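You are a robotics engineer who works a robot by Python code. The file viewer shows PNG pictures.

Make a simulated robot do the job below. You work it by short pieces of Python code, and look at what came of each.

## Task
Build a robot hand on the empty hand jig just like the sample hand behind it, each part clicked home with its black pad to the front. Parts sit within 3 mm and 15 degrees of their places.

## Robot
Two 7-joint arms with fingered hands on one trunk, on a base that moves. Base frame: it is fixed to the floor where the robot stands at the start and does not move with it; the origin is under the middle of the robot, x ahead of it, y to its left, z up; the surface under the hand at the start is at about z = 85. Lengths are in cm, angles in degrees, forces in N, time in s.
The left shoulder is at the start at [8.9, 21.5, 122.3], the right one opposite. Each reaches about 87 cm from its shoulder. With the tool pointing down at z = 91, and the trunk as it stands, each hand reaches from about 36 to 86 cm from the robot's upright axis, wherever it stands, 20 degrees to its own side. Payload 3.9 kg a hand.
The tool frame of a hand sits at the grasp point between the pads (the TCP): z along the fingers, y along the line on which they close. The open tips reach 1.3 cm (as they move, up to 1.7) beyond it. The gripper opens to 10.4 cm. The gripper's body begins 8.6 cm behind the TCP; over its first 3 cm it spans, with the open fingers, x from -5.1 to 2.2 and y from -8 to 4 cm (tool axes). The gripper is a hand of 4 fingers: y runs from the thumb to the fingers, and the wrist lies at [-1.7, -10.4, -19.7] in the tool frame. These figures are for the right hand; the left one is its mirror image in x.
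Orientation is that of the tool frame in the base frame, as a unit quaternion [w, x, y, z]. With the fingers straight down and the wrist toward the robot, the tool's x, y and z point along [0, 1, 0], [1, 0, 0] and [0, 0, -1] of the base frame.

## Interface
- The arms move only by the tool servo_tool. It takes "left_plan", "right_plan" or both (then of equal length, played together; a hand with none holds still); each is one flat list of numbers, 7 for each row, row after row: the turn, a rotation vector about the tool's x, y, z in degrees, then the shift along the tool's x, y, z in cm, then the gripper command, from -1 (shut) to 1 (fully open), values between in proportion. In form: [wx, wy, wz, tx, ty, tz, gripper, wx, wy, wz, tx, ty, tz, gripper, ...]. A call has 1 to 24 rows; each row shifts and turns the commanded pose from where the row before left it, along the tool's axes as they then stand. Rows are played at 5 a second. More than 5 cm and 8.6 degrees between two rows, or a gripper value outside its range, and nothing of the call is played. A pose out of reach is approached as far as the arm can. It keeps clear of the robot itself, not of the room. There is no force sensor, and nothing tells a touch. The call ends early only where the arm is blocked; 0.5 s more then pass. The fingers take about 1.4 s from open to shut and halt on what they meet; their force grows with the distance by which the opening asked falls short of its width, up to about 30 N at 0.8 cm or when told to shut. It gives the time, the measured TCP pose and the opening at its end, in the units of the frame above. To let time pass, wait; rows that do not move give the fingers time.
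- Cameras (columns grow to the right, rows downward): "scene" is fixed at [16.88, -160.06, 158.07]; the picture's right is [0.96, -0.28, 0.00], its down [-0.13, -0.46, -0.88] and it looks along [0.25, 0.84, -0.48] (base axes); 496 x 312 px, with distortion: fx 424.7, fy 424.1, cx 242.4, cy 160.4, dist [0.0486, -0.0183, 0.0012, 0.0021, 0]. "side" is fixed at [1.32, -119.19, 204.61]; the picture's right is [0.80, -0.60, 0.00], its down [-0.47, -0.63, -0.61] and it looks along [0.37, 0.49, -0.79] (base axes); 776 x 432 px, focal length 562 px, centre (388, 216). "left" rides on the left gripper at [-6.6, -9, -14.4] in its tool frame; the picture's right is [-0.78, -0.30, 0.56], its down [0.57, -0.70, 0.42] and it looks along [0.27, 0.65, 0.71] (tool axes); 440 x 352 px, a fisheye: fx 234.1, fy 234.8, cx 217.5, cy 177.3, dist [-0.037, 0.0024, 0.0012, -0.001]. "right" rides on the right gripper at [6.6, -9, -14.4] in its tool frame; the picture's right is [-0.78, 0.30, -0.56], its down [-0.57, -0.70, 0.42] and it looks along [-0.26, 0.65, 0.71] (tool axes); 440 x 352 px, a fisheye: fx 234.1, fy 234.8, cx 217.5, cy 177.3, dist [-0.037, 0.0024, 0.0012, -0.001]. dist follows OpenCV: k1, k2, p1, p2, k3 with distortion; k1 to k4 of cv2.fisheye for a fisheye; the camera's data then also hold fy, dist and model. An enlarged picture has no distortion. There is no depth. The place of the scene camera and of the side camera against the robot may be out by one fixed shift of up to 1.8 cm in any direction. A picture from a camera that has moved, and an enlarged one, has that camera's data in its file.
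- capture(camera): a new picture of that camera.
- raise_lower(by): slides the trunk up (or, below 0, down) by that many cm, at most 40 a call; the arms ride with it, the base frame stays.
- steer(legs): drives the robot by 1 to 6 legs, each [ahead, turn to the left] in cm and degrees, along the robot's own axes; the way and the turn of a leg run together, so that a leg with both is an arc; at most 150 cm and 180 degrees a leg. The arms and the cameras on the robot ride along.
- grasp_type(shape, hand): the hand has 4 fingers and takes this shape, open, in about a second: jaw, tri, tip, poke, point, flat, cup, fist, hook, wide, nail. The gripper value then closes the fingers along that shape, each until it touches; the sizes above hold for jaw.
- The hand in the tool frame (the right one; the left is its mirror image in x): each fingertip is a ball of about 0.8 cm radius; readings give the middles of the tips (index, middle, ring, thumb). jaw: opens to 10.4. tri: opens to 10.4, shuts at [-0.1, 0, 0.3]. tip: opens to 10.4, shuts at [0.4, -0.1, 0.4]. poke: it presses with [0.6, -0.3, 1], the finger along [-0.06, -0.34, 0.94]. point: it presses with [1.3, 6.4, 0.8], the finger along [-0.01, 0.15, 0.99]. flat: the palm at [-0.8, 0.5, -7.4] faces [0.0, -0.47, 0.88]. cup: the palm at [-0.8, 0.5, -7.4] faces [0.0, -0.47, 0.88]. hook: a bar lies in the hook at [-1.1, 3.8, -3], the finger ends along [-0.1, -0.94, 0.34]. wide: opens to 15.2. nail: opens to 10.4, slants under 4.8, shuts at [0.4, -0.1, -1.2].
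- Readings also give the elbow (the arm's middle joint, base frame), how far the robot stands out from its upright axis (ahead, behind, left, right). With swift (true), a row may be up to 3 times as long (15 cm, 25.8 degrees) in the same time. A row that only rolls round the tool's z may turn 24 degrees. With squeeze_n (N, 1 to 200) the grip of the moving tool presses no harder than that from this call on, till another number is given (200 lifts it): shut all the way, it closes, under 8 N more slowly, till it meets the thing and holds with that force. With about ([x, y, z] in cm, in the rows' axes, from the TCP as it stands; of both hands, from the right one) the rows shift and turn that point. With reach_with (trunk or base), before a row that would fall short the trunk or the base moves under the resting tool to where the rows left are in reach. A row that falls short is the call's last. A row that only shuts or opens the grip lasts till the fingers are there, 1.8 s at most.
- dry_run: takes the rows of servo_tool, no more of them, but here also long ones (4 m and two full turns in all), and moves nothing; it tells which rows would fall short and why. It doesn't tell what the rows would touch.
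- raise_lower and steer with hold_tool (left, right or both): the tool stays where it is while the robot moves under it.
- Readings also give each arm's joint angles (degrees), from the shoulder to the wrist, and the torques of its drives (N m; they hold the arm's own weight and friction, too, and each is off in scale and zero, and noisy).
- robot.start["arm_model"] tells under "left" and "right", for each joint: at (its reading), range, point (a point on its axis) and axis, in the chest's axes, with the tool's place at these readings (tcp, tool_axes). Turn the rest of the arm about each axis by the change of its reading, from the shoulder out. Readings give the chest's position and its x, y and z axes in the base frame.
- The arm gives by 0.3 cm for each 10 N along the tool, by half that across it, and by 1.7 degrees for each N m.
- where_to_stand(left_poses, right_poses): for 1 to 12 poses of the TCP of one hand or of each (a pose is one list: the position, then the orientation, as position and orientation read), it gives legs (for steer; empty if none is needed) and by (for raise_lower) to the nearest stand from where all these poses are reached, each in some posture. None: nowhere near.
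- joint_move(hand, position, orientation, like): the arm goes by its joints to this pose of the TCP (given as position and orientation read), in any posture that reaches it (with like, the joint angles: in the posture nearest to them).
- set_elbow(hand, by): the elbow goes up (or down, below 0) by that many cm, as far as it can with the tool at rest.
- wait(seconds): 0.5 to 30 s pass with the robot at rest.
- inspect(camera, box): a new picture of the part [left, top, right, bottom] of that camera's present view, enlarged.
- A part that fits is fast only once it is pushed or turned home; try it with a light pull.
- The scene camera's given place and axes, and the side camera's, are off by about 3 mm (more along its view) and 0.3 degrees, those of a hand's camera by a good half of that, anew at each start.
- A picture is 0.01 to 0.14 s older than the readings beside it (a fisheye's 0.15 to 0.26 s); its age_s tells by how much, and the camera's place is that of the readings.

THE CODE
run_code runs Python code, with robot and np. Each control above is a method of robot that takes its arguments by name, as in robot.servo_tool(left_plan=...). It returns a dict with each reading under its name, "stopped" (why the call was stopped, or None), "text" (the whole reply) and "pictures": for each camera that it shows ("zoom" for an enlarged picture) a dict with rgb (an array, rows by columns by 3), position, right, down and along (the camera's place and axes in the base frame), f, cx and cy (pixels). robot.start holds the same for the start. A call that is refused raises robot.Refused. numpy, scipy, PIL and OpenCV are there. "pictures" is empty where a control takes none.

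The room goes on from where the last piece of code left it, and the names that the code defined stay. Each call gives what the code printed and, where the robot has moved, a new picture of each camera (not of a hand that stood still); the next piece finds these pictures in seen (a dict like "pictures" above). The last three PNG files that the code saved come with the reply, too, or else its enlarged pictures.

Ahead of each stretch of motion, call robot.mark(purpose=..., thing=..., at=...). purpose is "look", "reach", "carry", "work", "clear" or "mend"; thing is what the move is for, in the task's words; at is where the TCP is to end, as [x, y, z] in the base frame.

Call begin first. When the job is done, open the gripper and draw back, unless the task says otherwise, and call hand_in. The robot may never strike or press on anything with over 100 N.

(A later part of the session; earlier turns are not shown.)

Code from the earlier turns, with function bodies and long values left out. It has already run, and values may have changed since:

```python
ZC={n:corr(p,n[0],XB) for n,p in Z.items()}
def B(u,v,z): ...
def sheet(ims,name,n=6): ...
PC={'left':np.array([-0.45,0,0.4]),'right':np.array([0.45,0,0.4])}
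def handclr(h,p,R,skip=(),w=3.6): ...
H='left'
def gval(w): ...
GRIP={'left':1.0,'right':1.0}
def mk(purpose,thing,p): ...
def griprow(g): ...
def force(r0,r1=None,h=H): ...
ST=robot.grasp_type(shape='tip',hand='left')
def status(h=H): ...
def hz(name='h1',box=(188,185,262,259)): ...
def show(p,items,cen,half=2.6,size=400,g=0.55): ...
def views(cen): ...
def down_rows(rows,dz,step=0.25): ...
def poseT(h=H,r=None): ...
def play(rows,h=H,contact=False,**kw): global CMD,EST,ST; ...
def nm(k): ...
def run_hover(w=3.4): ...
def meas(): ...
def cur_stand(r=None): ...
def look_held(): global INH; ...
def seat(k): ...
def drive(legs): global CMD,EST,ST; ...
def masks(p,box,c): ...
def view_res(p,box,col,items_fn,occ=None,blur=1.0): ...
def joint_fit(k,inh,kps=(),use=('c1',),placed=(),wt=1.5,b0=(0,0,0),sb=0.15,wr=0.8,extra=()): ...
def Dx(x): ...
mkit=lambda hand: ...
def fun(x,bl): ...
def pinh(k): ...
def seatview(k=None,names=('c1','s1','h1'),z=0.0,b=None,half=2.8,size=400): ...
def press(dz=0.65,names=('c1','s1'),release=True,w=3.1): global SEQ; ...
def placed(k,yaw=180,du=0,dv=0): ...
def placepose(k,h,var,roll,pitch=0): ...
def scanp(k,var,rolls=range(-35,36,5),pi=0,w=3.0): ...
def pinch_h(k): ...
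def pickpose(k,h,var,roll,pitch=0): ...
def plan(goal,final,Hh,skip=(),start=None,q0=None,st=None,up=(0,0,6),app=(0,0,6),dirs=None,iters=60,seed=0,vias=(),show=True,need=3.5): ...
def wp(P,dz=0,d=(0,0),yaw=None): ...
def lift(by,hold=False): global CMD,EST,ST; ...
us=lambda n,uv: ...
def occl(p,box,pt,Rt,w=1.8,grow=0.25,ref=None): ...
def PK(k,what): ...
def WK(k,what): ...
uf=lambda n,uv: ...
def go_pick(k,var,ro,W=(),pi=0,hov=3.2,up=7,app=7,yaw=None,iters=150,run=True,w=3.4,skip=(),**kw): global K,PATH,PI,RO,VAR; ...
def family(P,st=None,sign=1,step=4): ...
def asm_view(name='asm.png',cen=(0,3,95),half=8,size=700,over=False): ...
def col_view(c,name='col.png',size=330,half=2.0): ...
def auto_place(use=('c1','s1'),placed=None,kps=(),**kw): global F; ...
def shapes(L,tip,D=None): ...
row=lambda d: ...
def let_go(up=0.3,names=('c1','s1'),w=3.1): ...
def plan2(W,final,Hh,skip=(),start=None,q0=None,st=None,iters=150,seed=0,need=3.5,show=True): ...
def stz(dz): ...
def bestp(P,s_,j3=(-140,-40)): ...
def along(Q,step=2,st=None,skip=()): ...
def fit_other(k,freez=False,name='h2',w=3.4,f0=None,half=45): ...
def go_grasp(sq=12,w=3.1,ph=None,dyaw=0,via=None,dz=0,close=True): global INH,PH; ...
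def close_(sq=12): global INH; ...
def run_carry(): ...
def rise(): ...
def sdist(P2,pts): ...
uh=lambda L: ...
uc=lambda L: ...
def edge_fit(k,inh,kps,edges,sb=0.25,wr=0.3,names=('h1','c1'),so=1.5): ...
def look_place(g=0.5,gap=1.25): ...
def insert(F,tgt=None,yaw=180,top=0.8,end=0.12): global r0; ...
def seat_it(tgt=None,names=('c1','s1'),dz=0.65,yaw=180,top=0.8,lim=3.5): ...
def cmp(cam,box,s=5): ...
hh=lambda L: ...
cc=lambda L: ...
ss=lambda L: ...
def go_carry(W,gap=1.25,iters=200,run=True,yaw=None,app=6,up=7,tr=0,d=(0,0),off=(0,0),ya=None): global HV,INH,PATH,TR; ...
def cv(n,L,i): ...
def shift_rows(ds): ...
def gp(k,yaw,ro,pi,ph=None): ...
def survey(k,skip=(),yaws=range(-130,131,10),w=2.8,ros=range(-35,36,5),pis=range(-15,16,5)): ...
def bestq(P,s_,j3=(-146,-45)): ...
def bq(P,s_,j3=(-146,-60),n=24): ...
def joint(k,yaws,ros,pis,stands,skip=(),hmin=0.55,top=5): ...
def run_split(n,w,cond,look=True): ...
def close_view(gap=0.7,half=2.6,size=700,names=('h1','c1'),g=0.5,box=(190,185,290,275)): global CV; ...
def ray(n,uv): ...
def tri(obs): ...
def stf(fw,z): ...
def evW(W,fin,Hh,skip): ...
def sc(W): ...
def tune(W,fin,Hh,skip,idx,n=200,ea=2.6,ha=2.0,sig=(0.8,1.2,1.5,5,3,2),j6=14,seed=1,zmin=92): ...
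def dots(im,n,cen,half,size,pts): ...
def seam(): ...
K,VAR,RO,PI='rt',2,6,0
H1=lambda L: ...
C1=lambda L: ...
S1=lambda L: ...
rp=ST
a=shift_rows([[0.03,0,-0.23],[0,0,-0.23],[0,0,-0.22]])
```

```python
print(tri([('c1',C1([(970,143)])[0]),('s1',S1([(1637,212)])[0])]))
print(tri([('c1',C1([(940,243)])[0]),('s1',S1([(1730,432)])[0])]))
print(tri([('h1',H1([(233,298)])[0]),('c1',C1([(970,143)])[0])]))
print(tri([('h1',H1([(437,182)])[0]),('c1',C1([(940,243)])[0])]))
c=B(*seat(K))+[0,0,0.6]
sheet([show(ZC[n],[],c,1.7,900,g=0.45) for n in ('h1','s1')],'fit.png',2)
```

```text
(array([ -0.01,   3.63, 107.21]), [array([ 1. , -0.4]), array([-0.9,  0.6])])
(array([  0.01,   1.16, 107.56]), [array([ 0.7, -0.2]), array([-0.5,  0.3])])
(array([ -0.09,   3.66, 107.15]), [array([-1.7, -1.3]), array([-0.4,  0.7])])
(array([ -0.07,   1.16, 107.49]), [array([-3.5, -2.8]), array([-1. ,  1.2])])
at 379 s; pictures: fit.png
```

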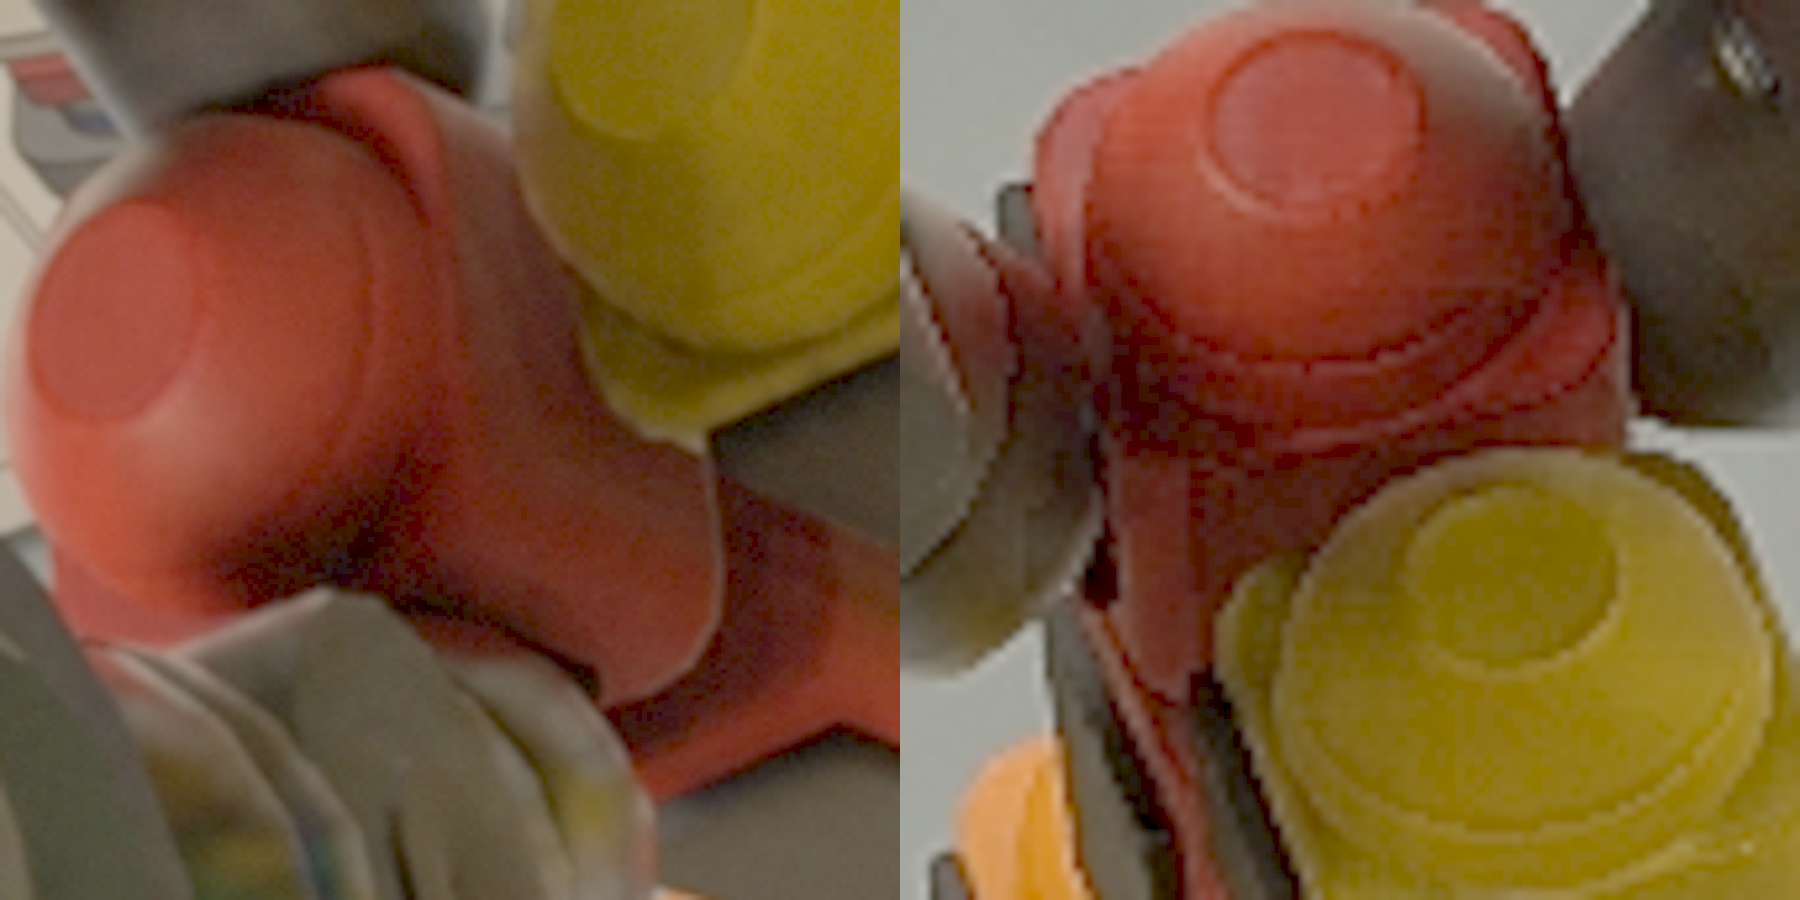

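```python
mk('work',nm(K),poseT()[0]-[0,0,0.45])
play(down_rows([],0.45,0.16),contact=True); status(); print(force(rp))
close_view(0.8,2.6,660,('h1','c1','s1'))
```

```text
t 380.3 pinch [ -0.16   3.66 105.22] ypr [0.6 5.5 0.1] w 1.9 q [  91.   45. -112.  114.  -92.   91.   -3.] tips [-0.81, 1.54, 0.33] [-0.03, -1.64, 0.39]
[-0.88  0.24 -7.15]
at 380 s; pictures: scene, left, side, fit.png
```

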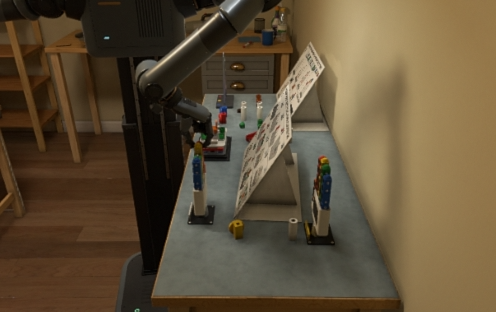

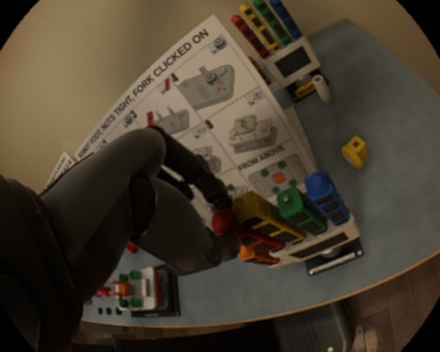

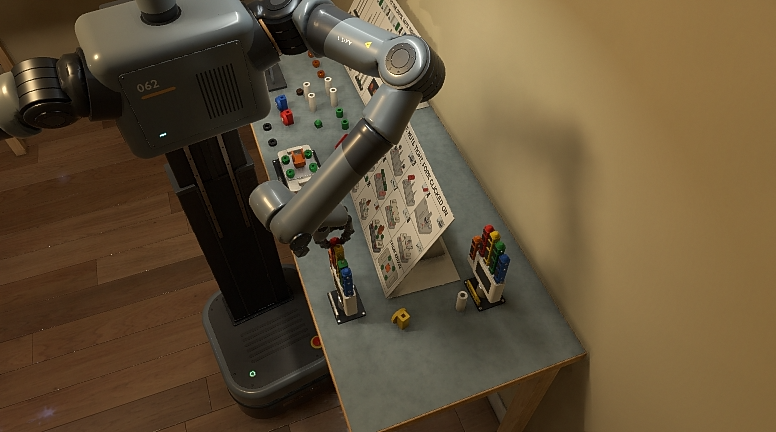

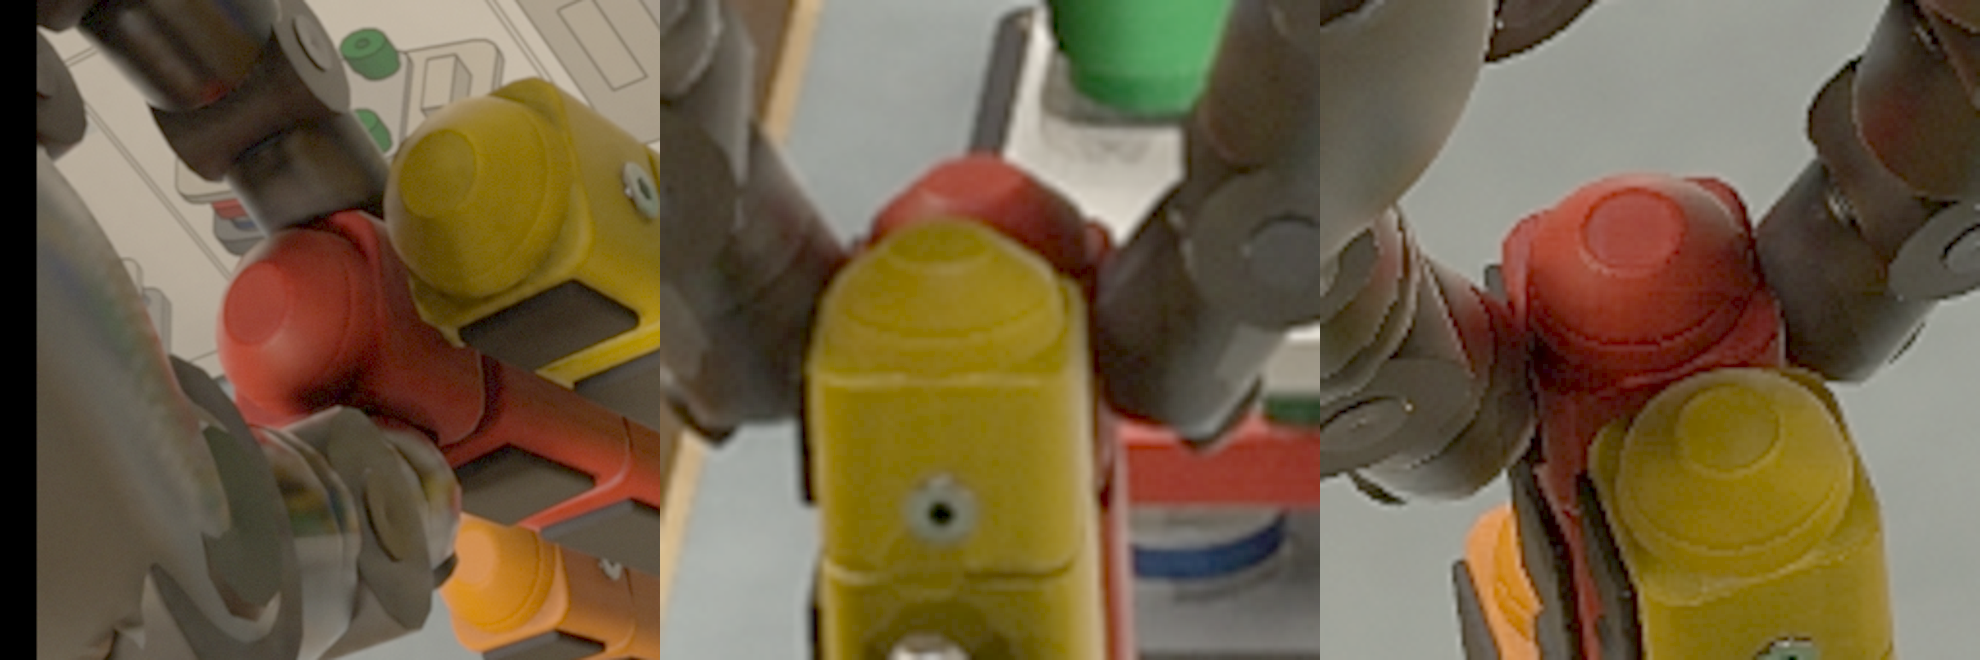

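```python
print(tri([('c1',C1([(973,180)])[0]),('s1',S1([(1635,233)])[0])]))
print(tri([('h1',H1([(257,303)])[0]),('c1',C1([(973,180)])[0])]))
print(tri([('h1',H1([(438,173)])[0]),('c1',C1([(940,243)])[0])]))
c=B(*seat(K))+[0,0,0.3]
sheet([show(ZC[n],[],c,1.7,900,g=0.45) for n in ('h1','s1')],'fit.png',2)
```

```text
(array([ -0.03,   3.71, 106.85]), [array([ 0.8, -0.3]), array([-0.6,  0.4])])
(array([ -0.08,   3.62, 106.84]), [array([-2.3, -1.7]), array([-0.6,  0.9])])
(array([ -0.06,   1.08, 107.52]), [array([-3.8, -3. ]), array([-1.1,  1.3])])
at 380 s; pictures: fit.png
```

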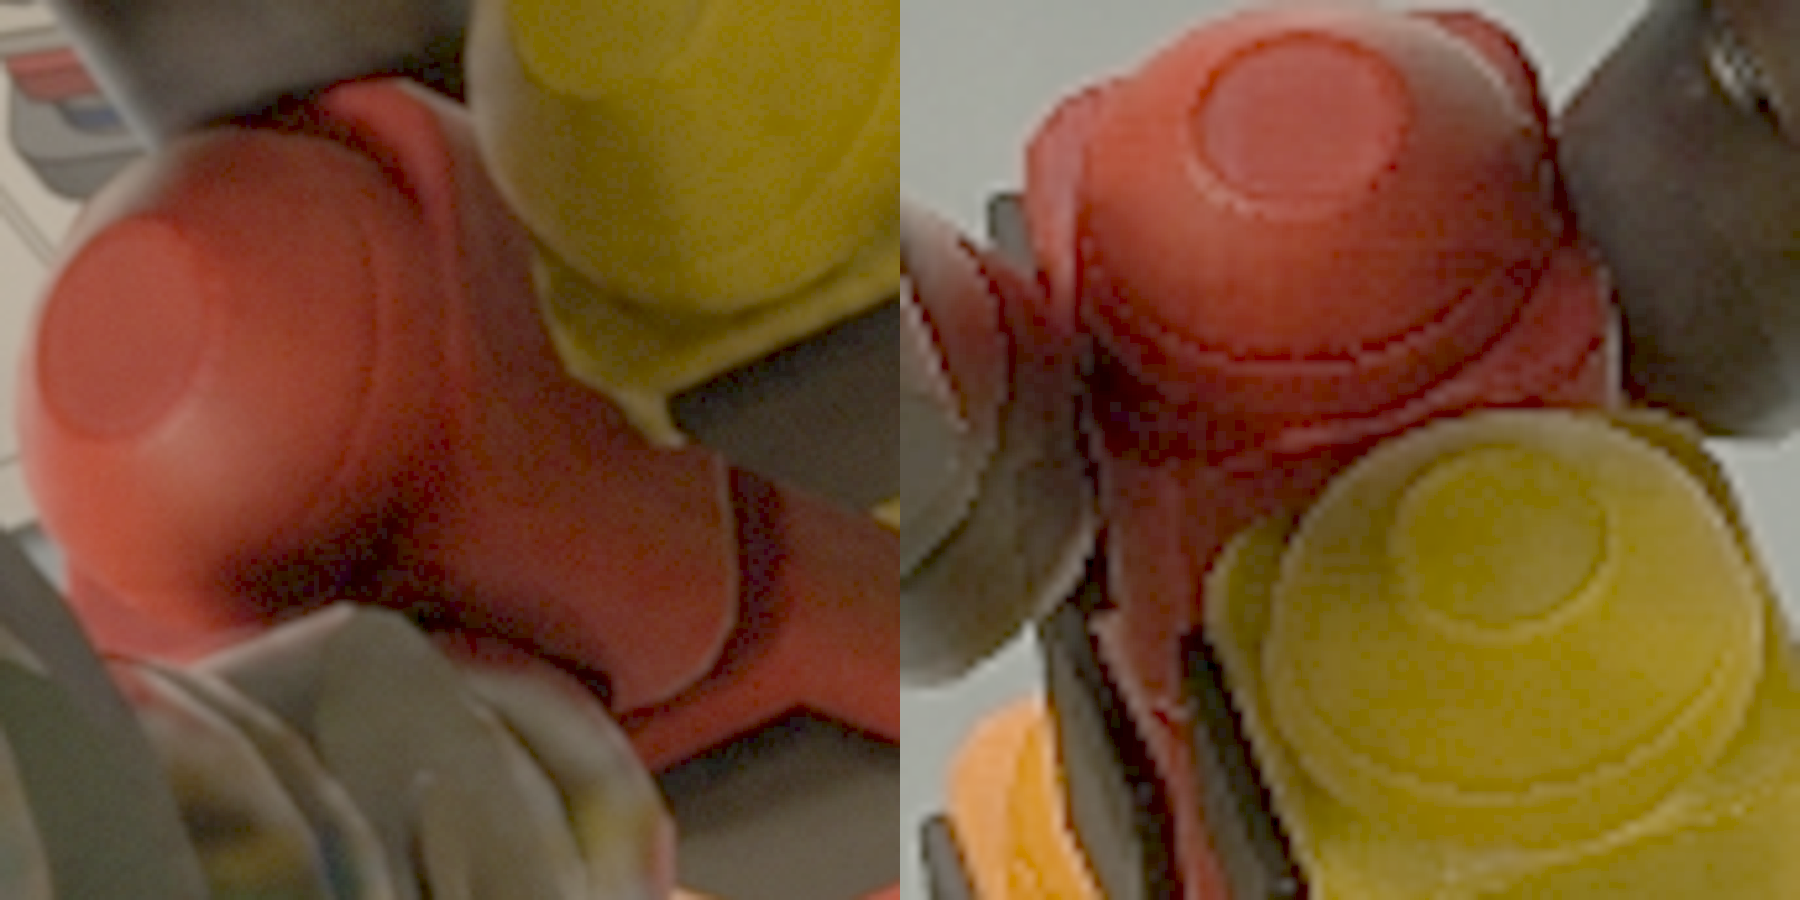

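```python
mk('work',nm(K),poseT()[0]-[0,0,0.4])
play(down_rows([],0.4,0.14),contact=True); status(); print(force(rp))
views(seat(K)+[0,0,1.8]); hz('h1',(190,185,290,275))
c=B(*seat(K))+[0,0,0.3]
sheet([show(ZC[n],[],c,1.7,900,g=0.45) for n in ('h1','s1')],'fit.png',2)
```

```text
t 381.2 pinch [ -0.16   3.66 104.82] ypr [0.6 5.5 0.1] w 1.92 q [  91.   45. -112.  113.  -93.   91.   -3.] tips [-0.81, 1.54, 0.33] [-0.03, -1.64, 0.39]
[ -0.28   0.18 -12.2 ]
at 381 s; pictures: scene, side, fit.png
```

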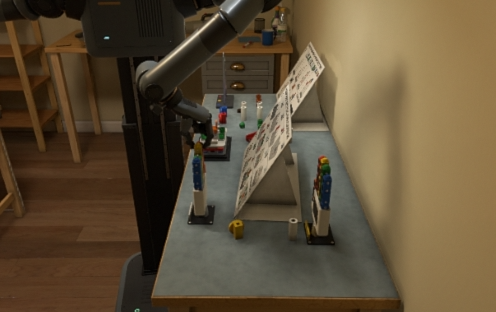

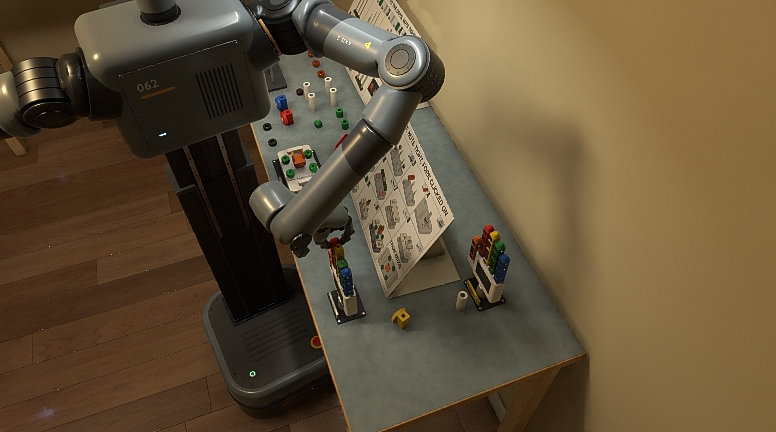

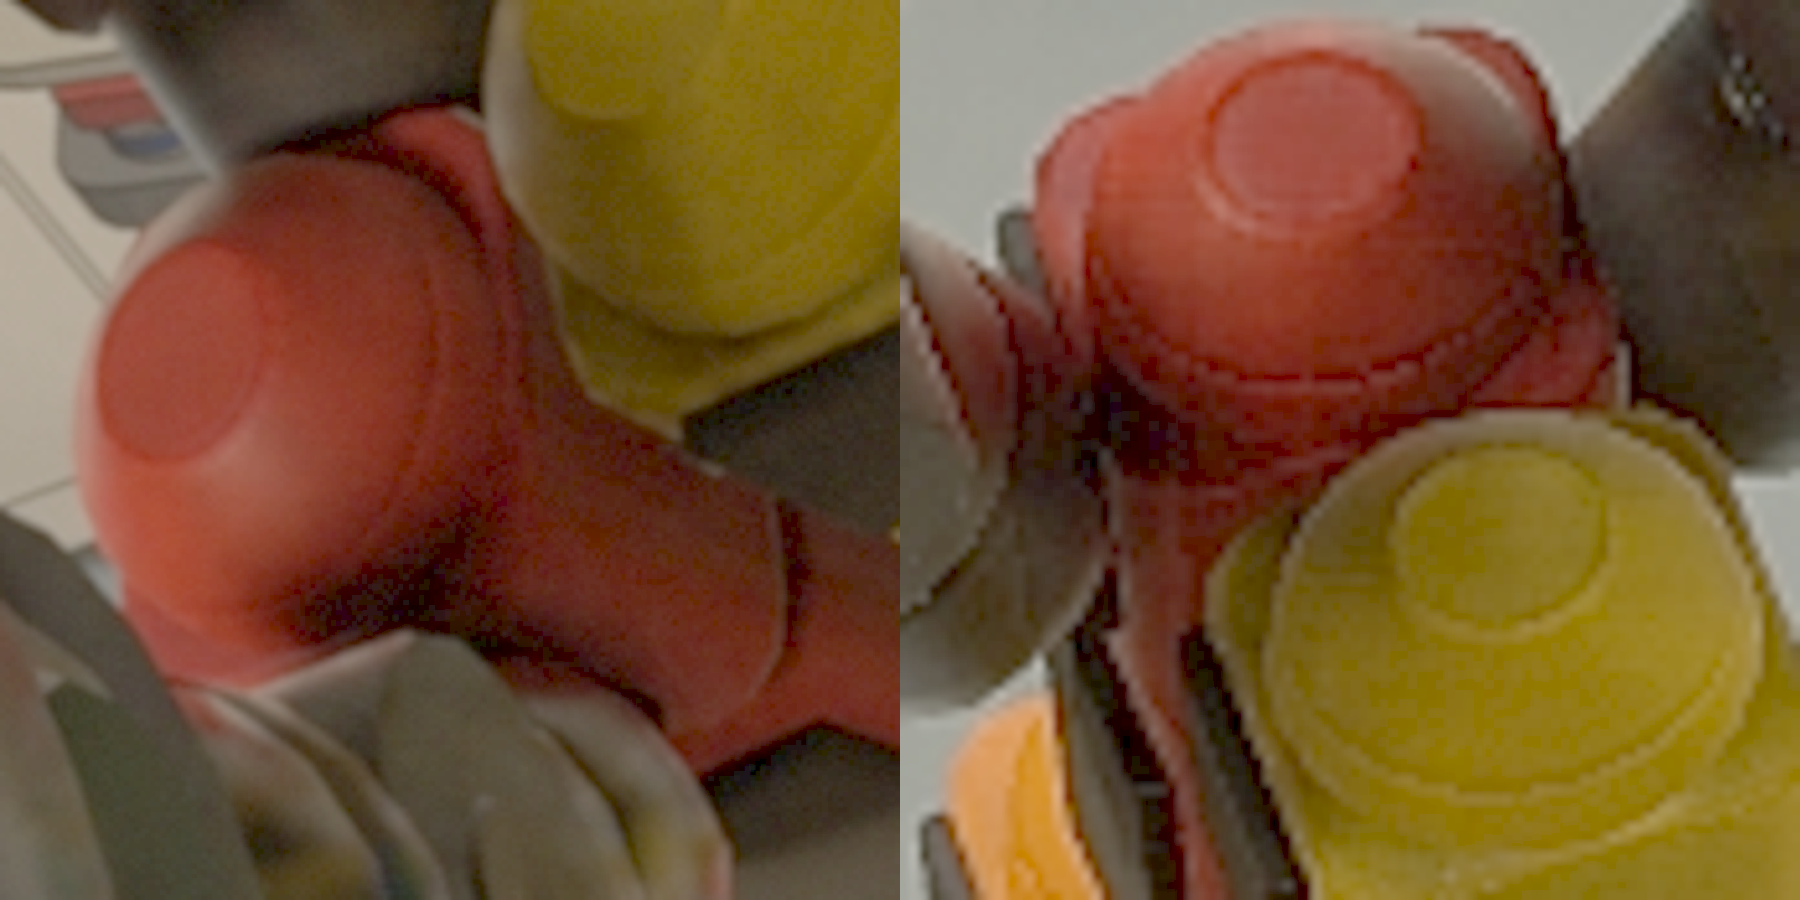

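```python
hz('h2',(215,195,285,265))
c=B(*seat(K))+[0,0,-1.0]
sheet([show(ZC['h2'],[],c,2.0,1000,g=0.45)],'fit.png',1)
```

```text
at 381 s; pictures: fit.png
```

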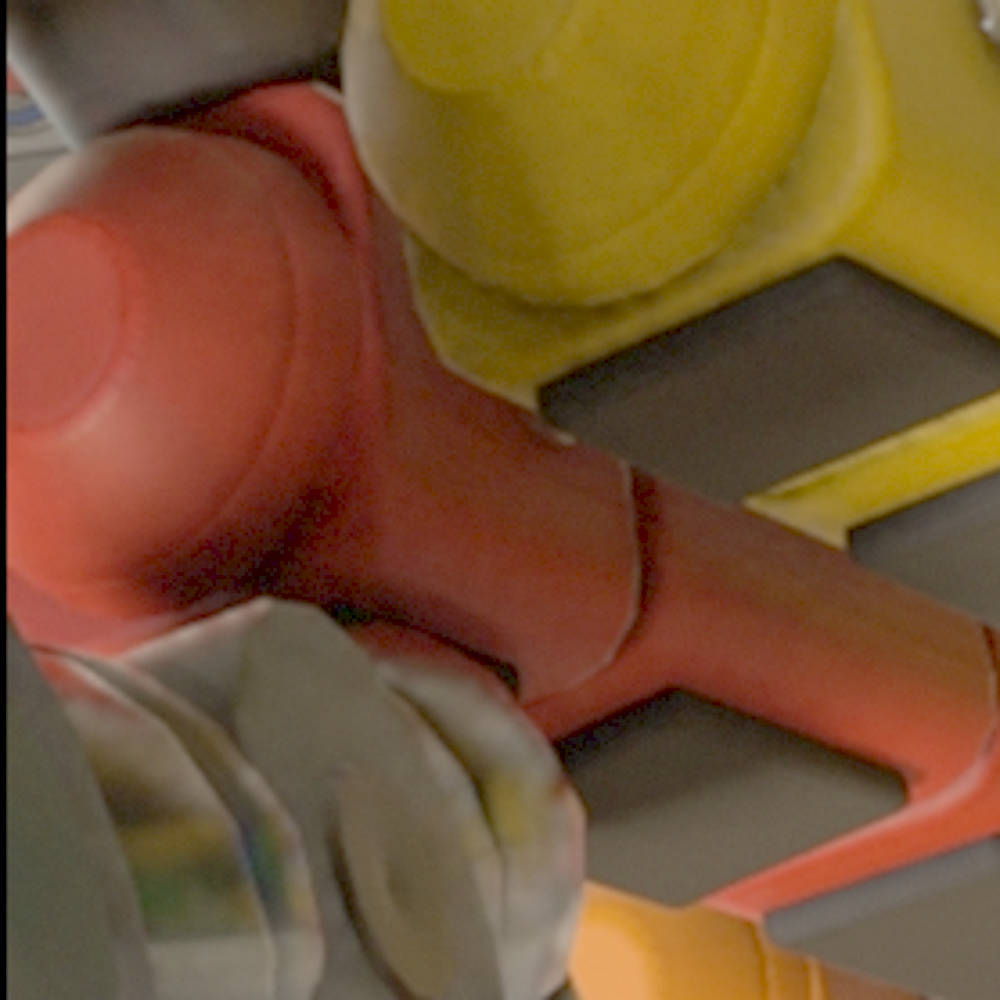

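```python
mk('work',nm(K),poseT()[0]-[0,0,0.25])
play(shift_rows([[0,-0.03,-0.13],[0,-0.03,-0.13]]),contact=True); status(); print(force(rp))
views(seat(K)+[0,0,1.8]); hz('h2',(205,190,290,275))
c=B(*seat(K))+[0,0,-0.5]
sheet([show(ZC['h2'],[],c,2.0,1000,g=0.45),show(ZC['s1'],[],B(*seat(K))+[0,0,0.3],1.7*1000/900,1000,g=0.45)],'fit.png',2)
```

```text
t 381.8 pinch [ -0.16   3.6  104.56] ypr [0.6 5.5 0.1] w 1.93 q [  91.   45. -112.  113.  -93.   91.   -3.] tips [-0.79, 1.34, 0.28] [0.06, -1.66, 0.13]
[ -0.33  -0.32 -13.36]
at 382 s; pictures: scene, side, fit.png
```

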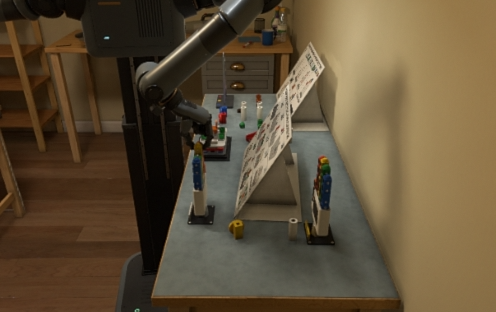

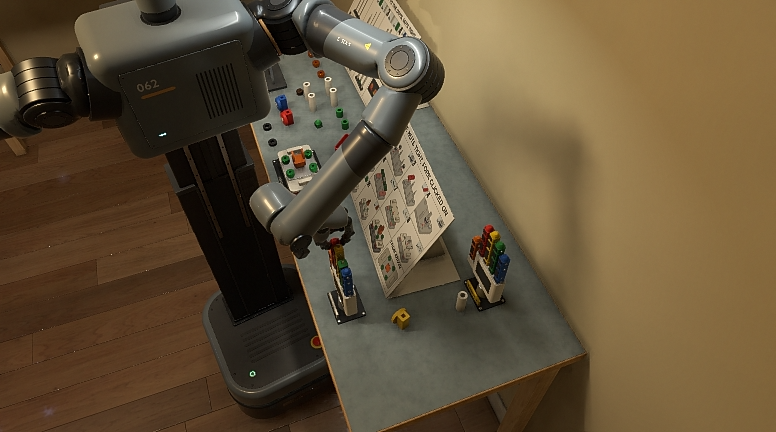

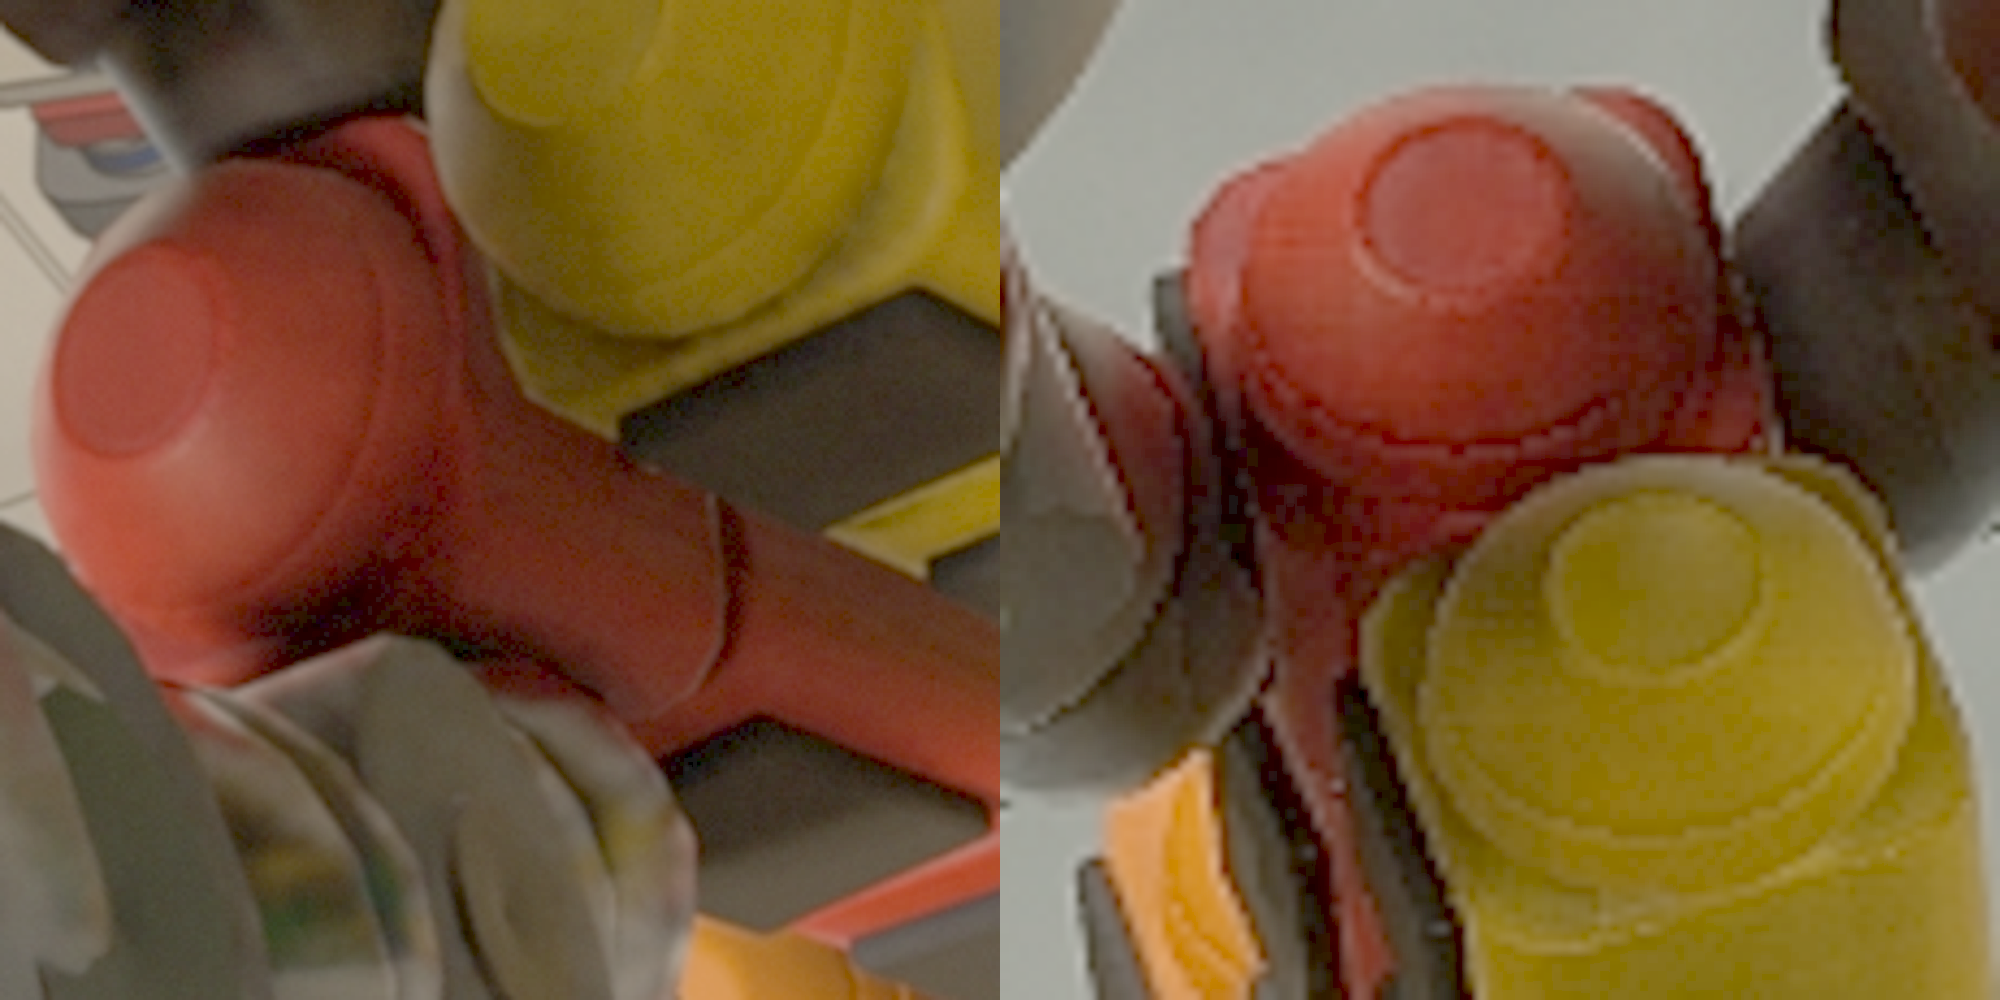

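```python
SEQ=[]
mk('clear',nm(K),poseT()[0]+[0,0,0.6]); a=down_rows([],-0.6,0.3); a[:,6]=-1; play(np.r_[a,griprow(gval(3.1))],contact=False); status()
views(seat(K)+[0,0,1.8]); hz('h2',(200,185,290,275))
c=B(*seat(K))+[0,0,-0.5]
sheet([show(ZC['h2'],[],c,2.0,1000,g=0.45),show(ZC['s1'],[],B(*seat(K))+[0,0,0.3],1.7*1000/900,1000,g=0.45)],'fit.png',2)
```

```text
t 383.7 pinch [ -0.14   3.59 105.18] ypr [0.6 5.4 0.2] w 3.05 q [  91.   45. -112.  113.  -93.   91.   -3.] tips [-0.9, 2.29, 0.41] [0.02, -2.49, 0.27]
at 384 s; pictures: scene, left, side, fit.png
```

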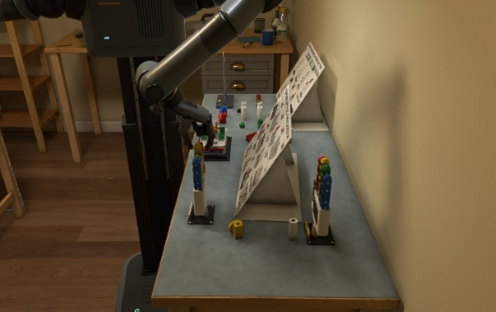

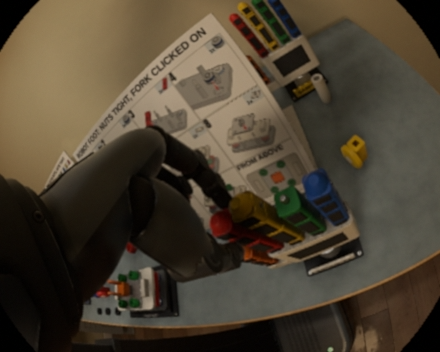

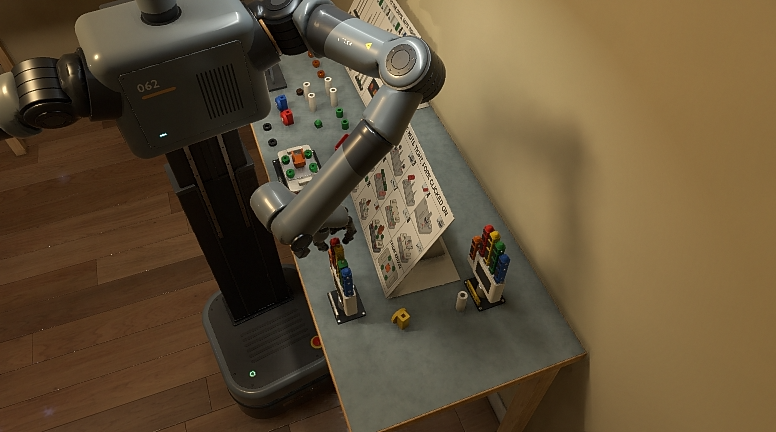

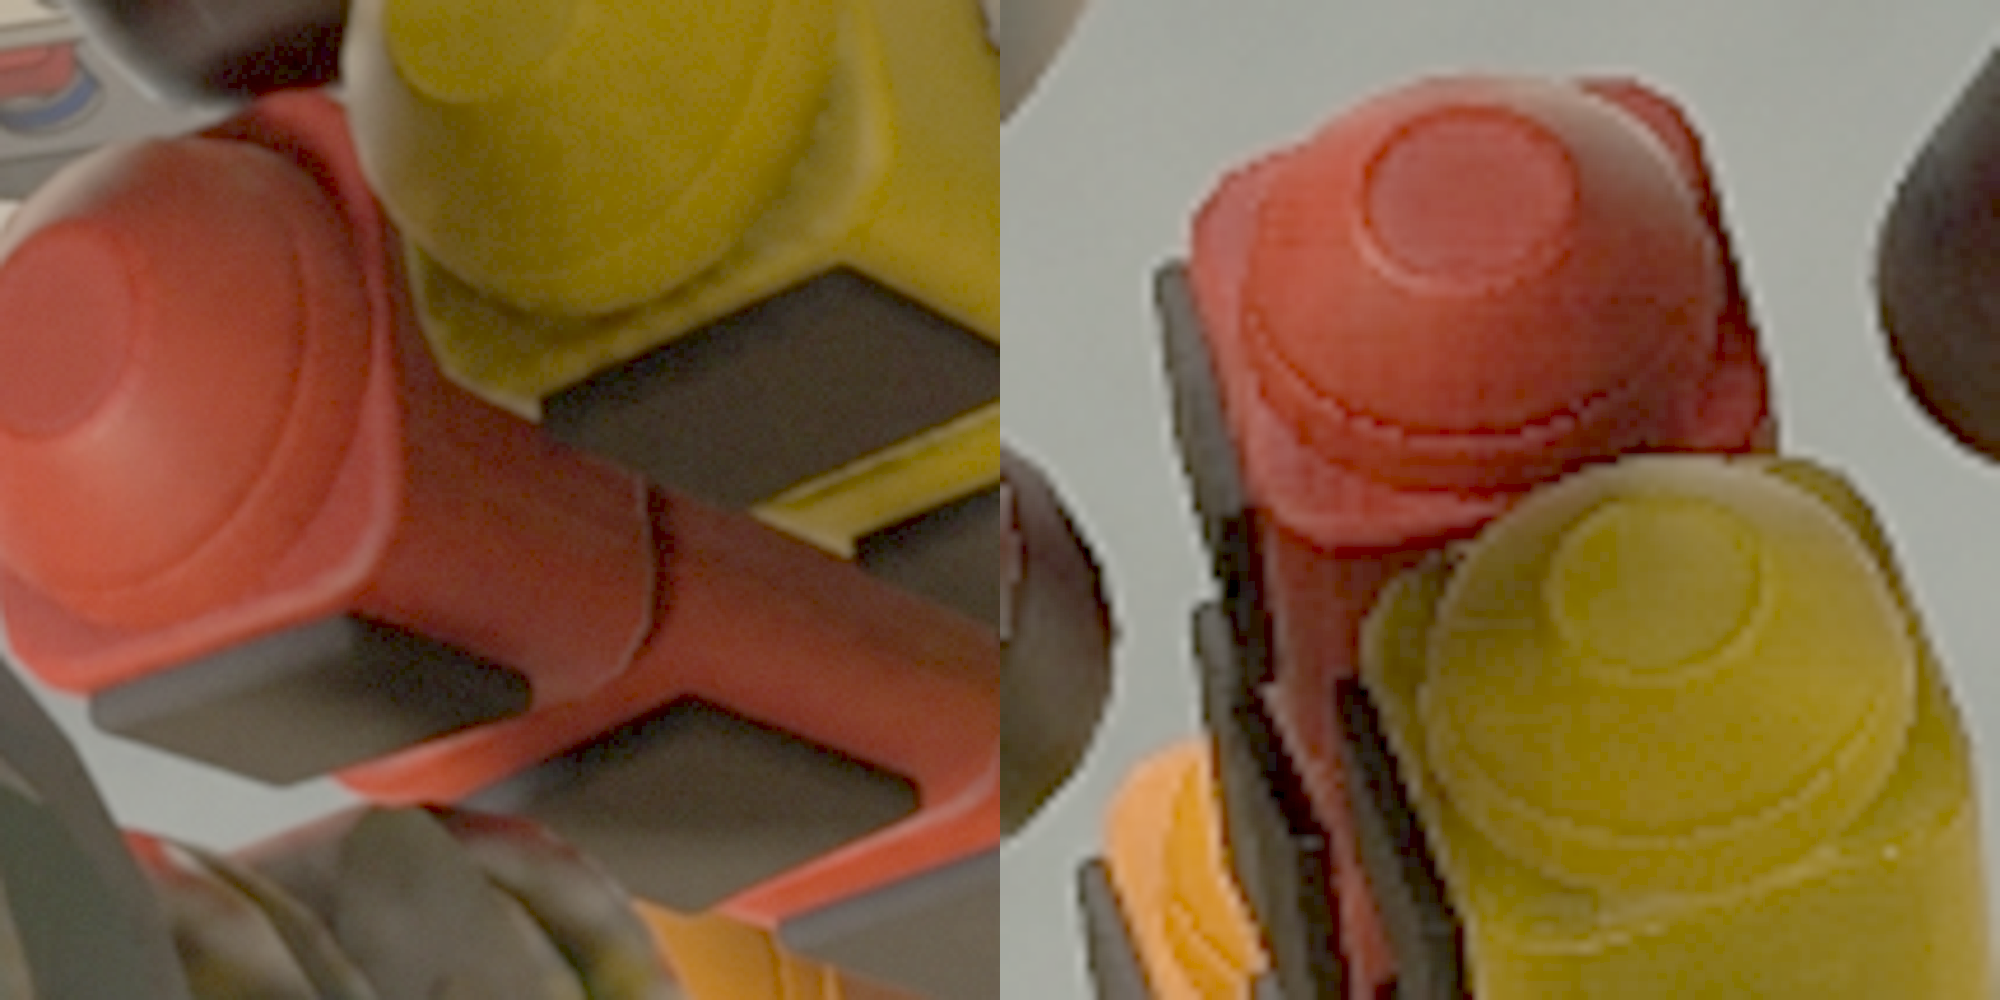

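```python
p,R=poseT(); pin0=p+R@PC[H]; print(pin0,PC[H])
g0=GRIP[H]
tgt=np.array([-0.02,3.66,108.3]); d=tgt-pin0
print('clr',handclr(H,p+d-[0,0,1.25],R,skip=('pin_r','col_r','rt'),w=0.2))
mk('reach',nm(K),p+d)
rows=shift_rows([d*[0,0,0.3],d*[0.3,0.3,0.4],d*[0.7,0.7,0.3]]); rows[:,6]=[g0,g0,(g0-1)/2]
play(np.r_[rows,griprow(-1)]); status(); rp=ST
close_view(2.0,2.6,660,('h1','c1','s1'))
```

```text
[ -0.14   3.59 105.18] [-0.44 -0.1   0.35]
clr (np.float64(0.6308145245767292), 'col_y')
t 386.0 pinch [ -0.02   3.66 108.29] ypr [0.5 5.4 0.2] w 0.0 q [  94.   48. -110.  116.  -90.   93.   -4.] tips [-0.69, 0.24, 0.36] [0.14, -0.72, 0.32]
at 386 s; pictures: scene, left, side, fit.png
```

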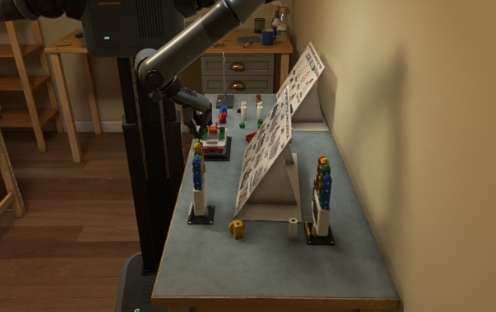

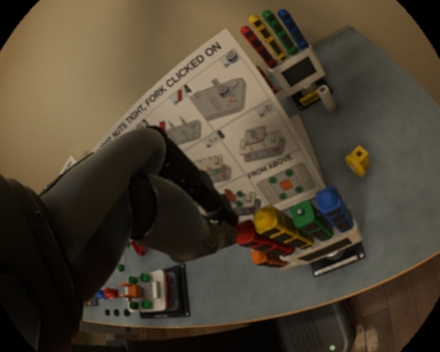

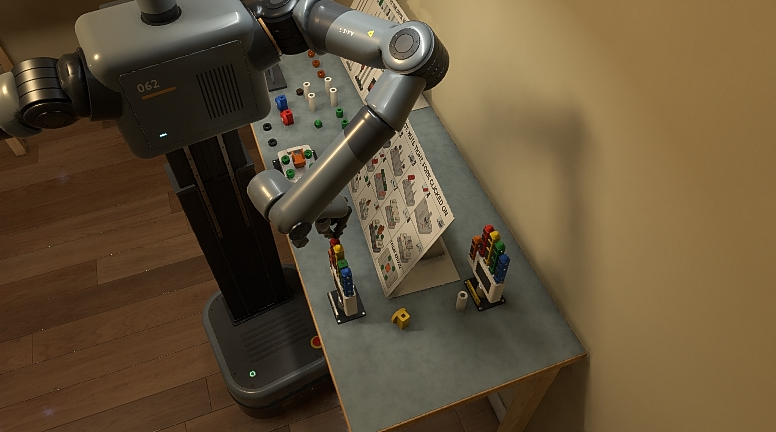

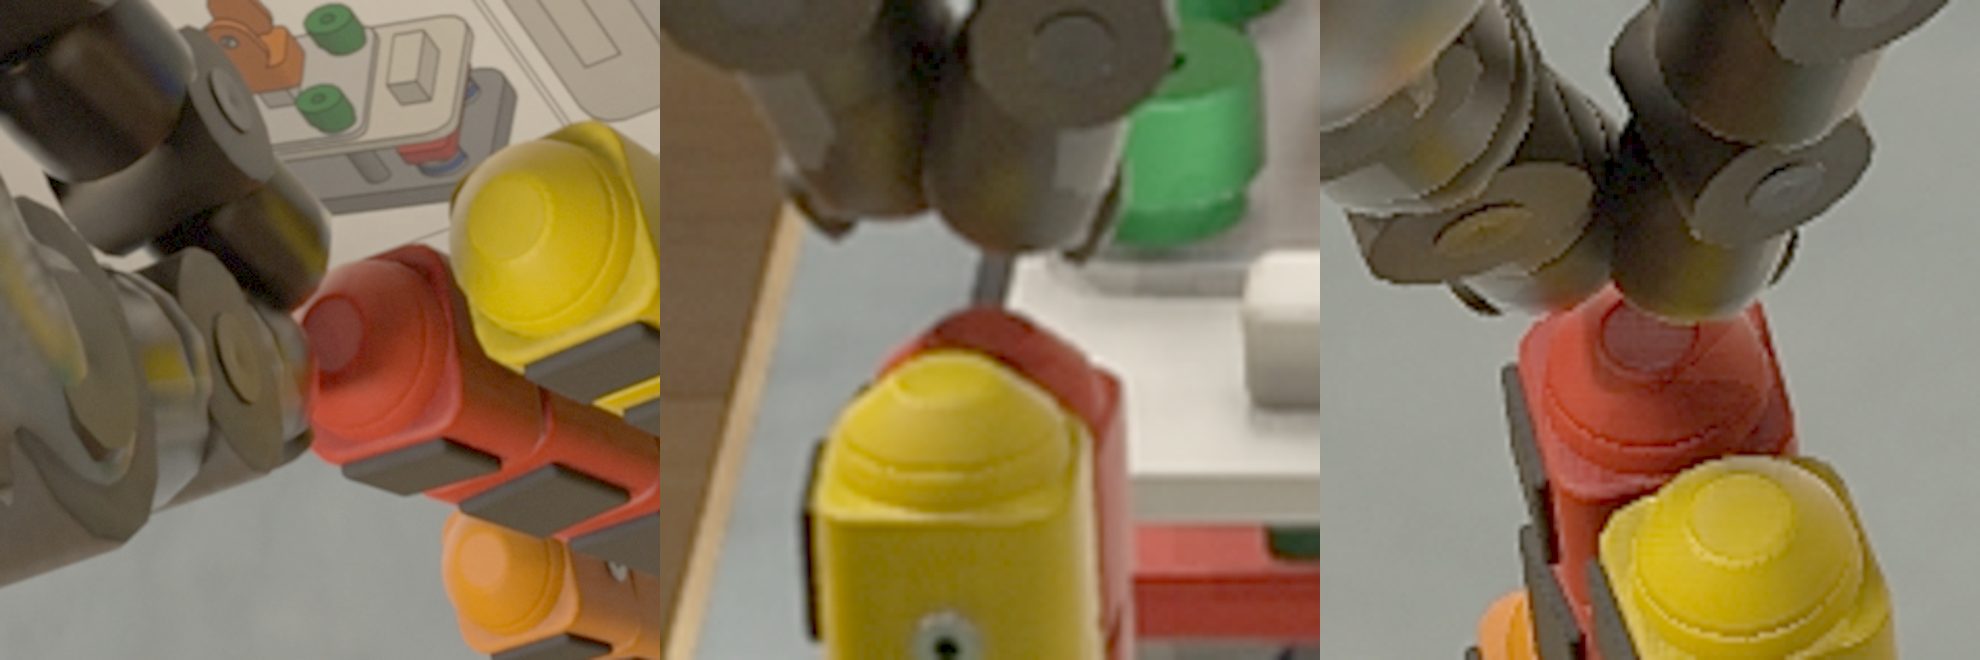

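```python
hz('h2',(215,195,300,280)); c=B(*seat(K))+[0,0,-0.5]; A0=show(ZC['h2'],[],c,2.0,900,g=0.45)
mk('work',nm(K),poseT()[0]+[0.3,0,-1.3])
play(shift_rows([[0.22,0,-0.3],[0.08,0,-0.3],[0,0,-0.25],[0,0,-0.25],[0,0,-0.2]]),contact=True); status(); print(force(rp))
views(seat(K)+[0,0,1.8]); hz('h2',(210,190,295,275))
sheet([A0,show(ZC['h2'],[],c,2.0,900,g=0.45)],'fit.png',2)
```

```text
t 388.6 pinch [  0.28   3.66 106.99] ypr [0.5 5.4 0.2] w 0.0 q [  93.   48. -111.  116.  -92.   92.   -4.] tips [-0.71, 0.06, 0.23] [0.34, -0.5, 0.17]
[-0.24  0.46 -8.03]
at 389 s; pictures: scene, left, side, fit.png
```

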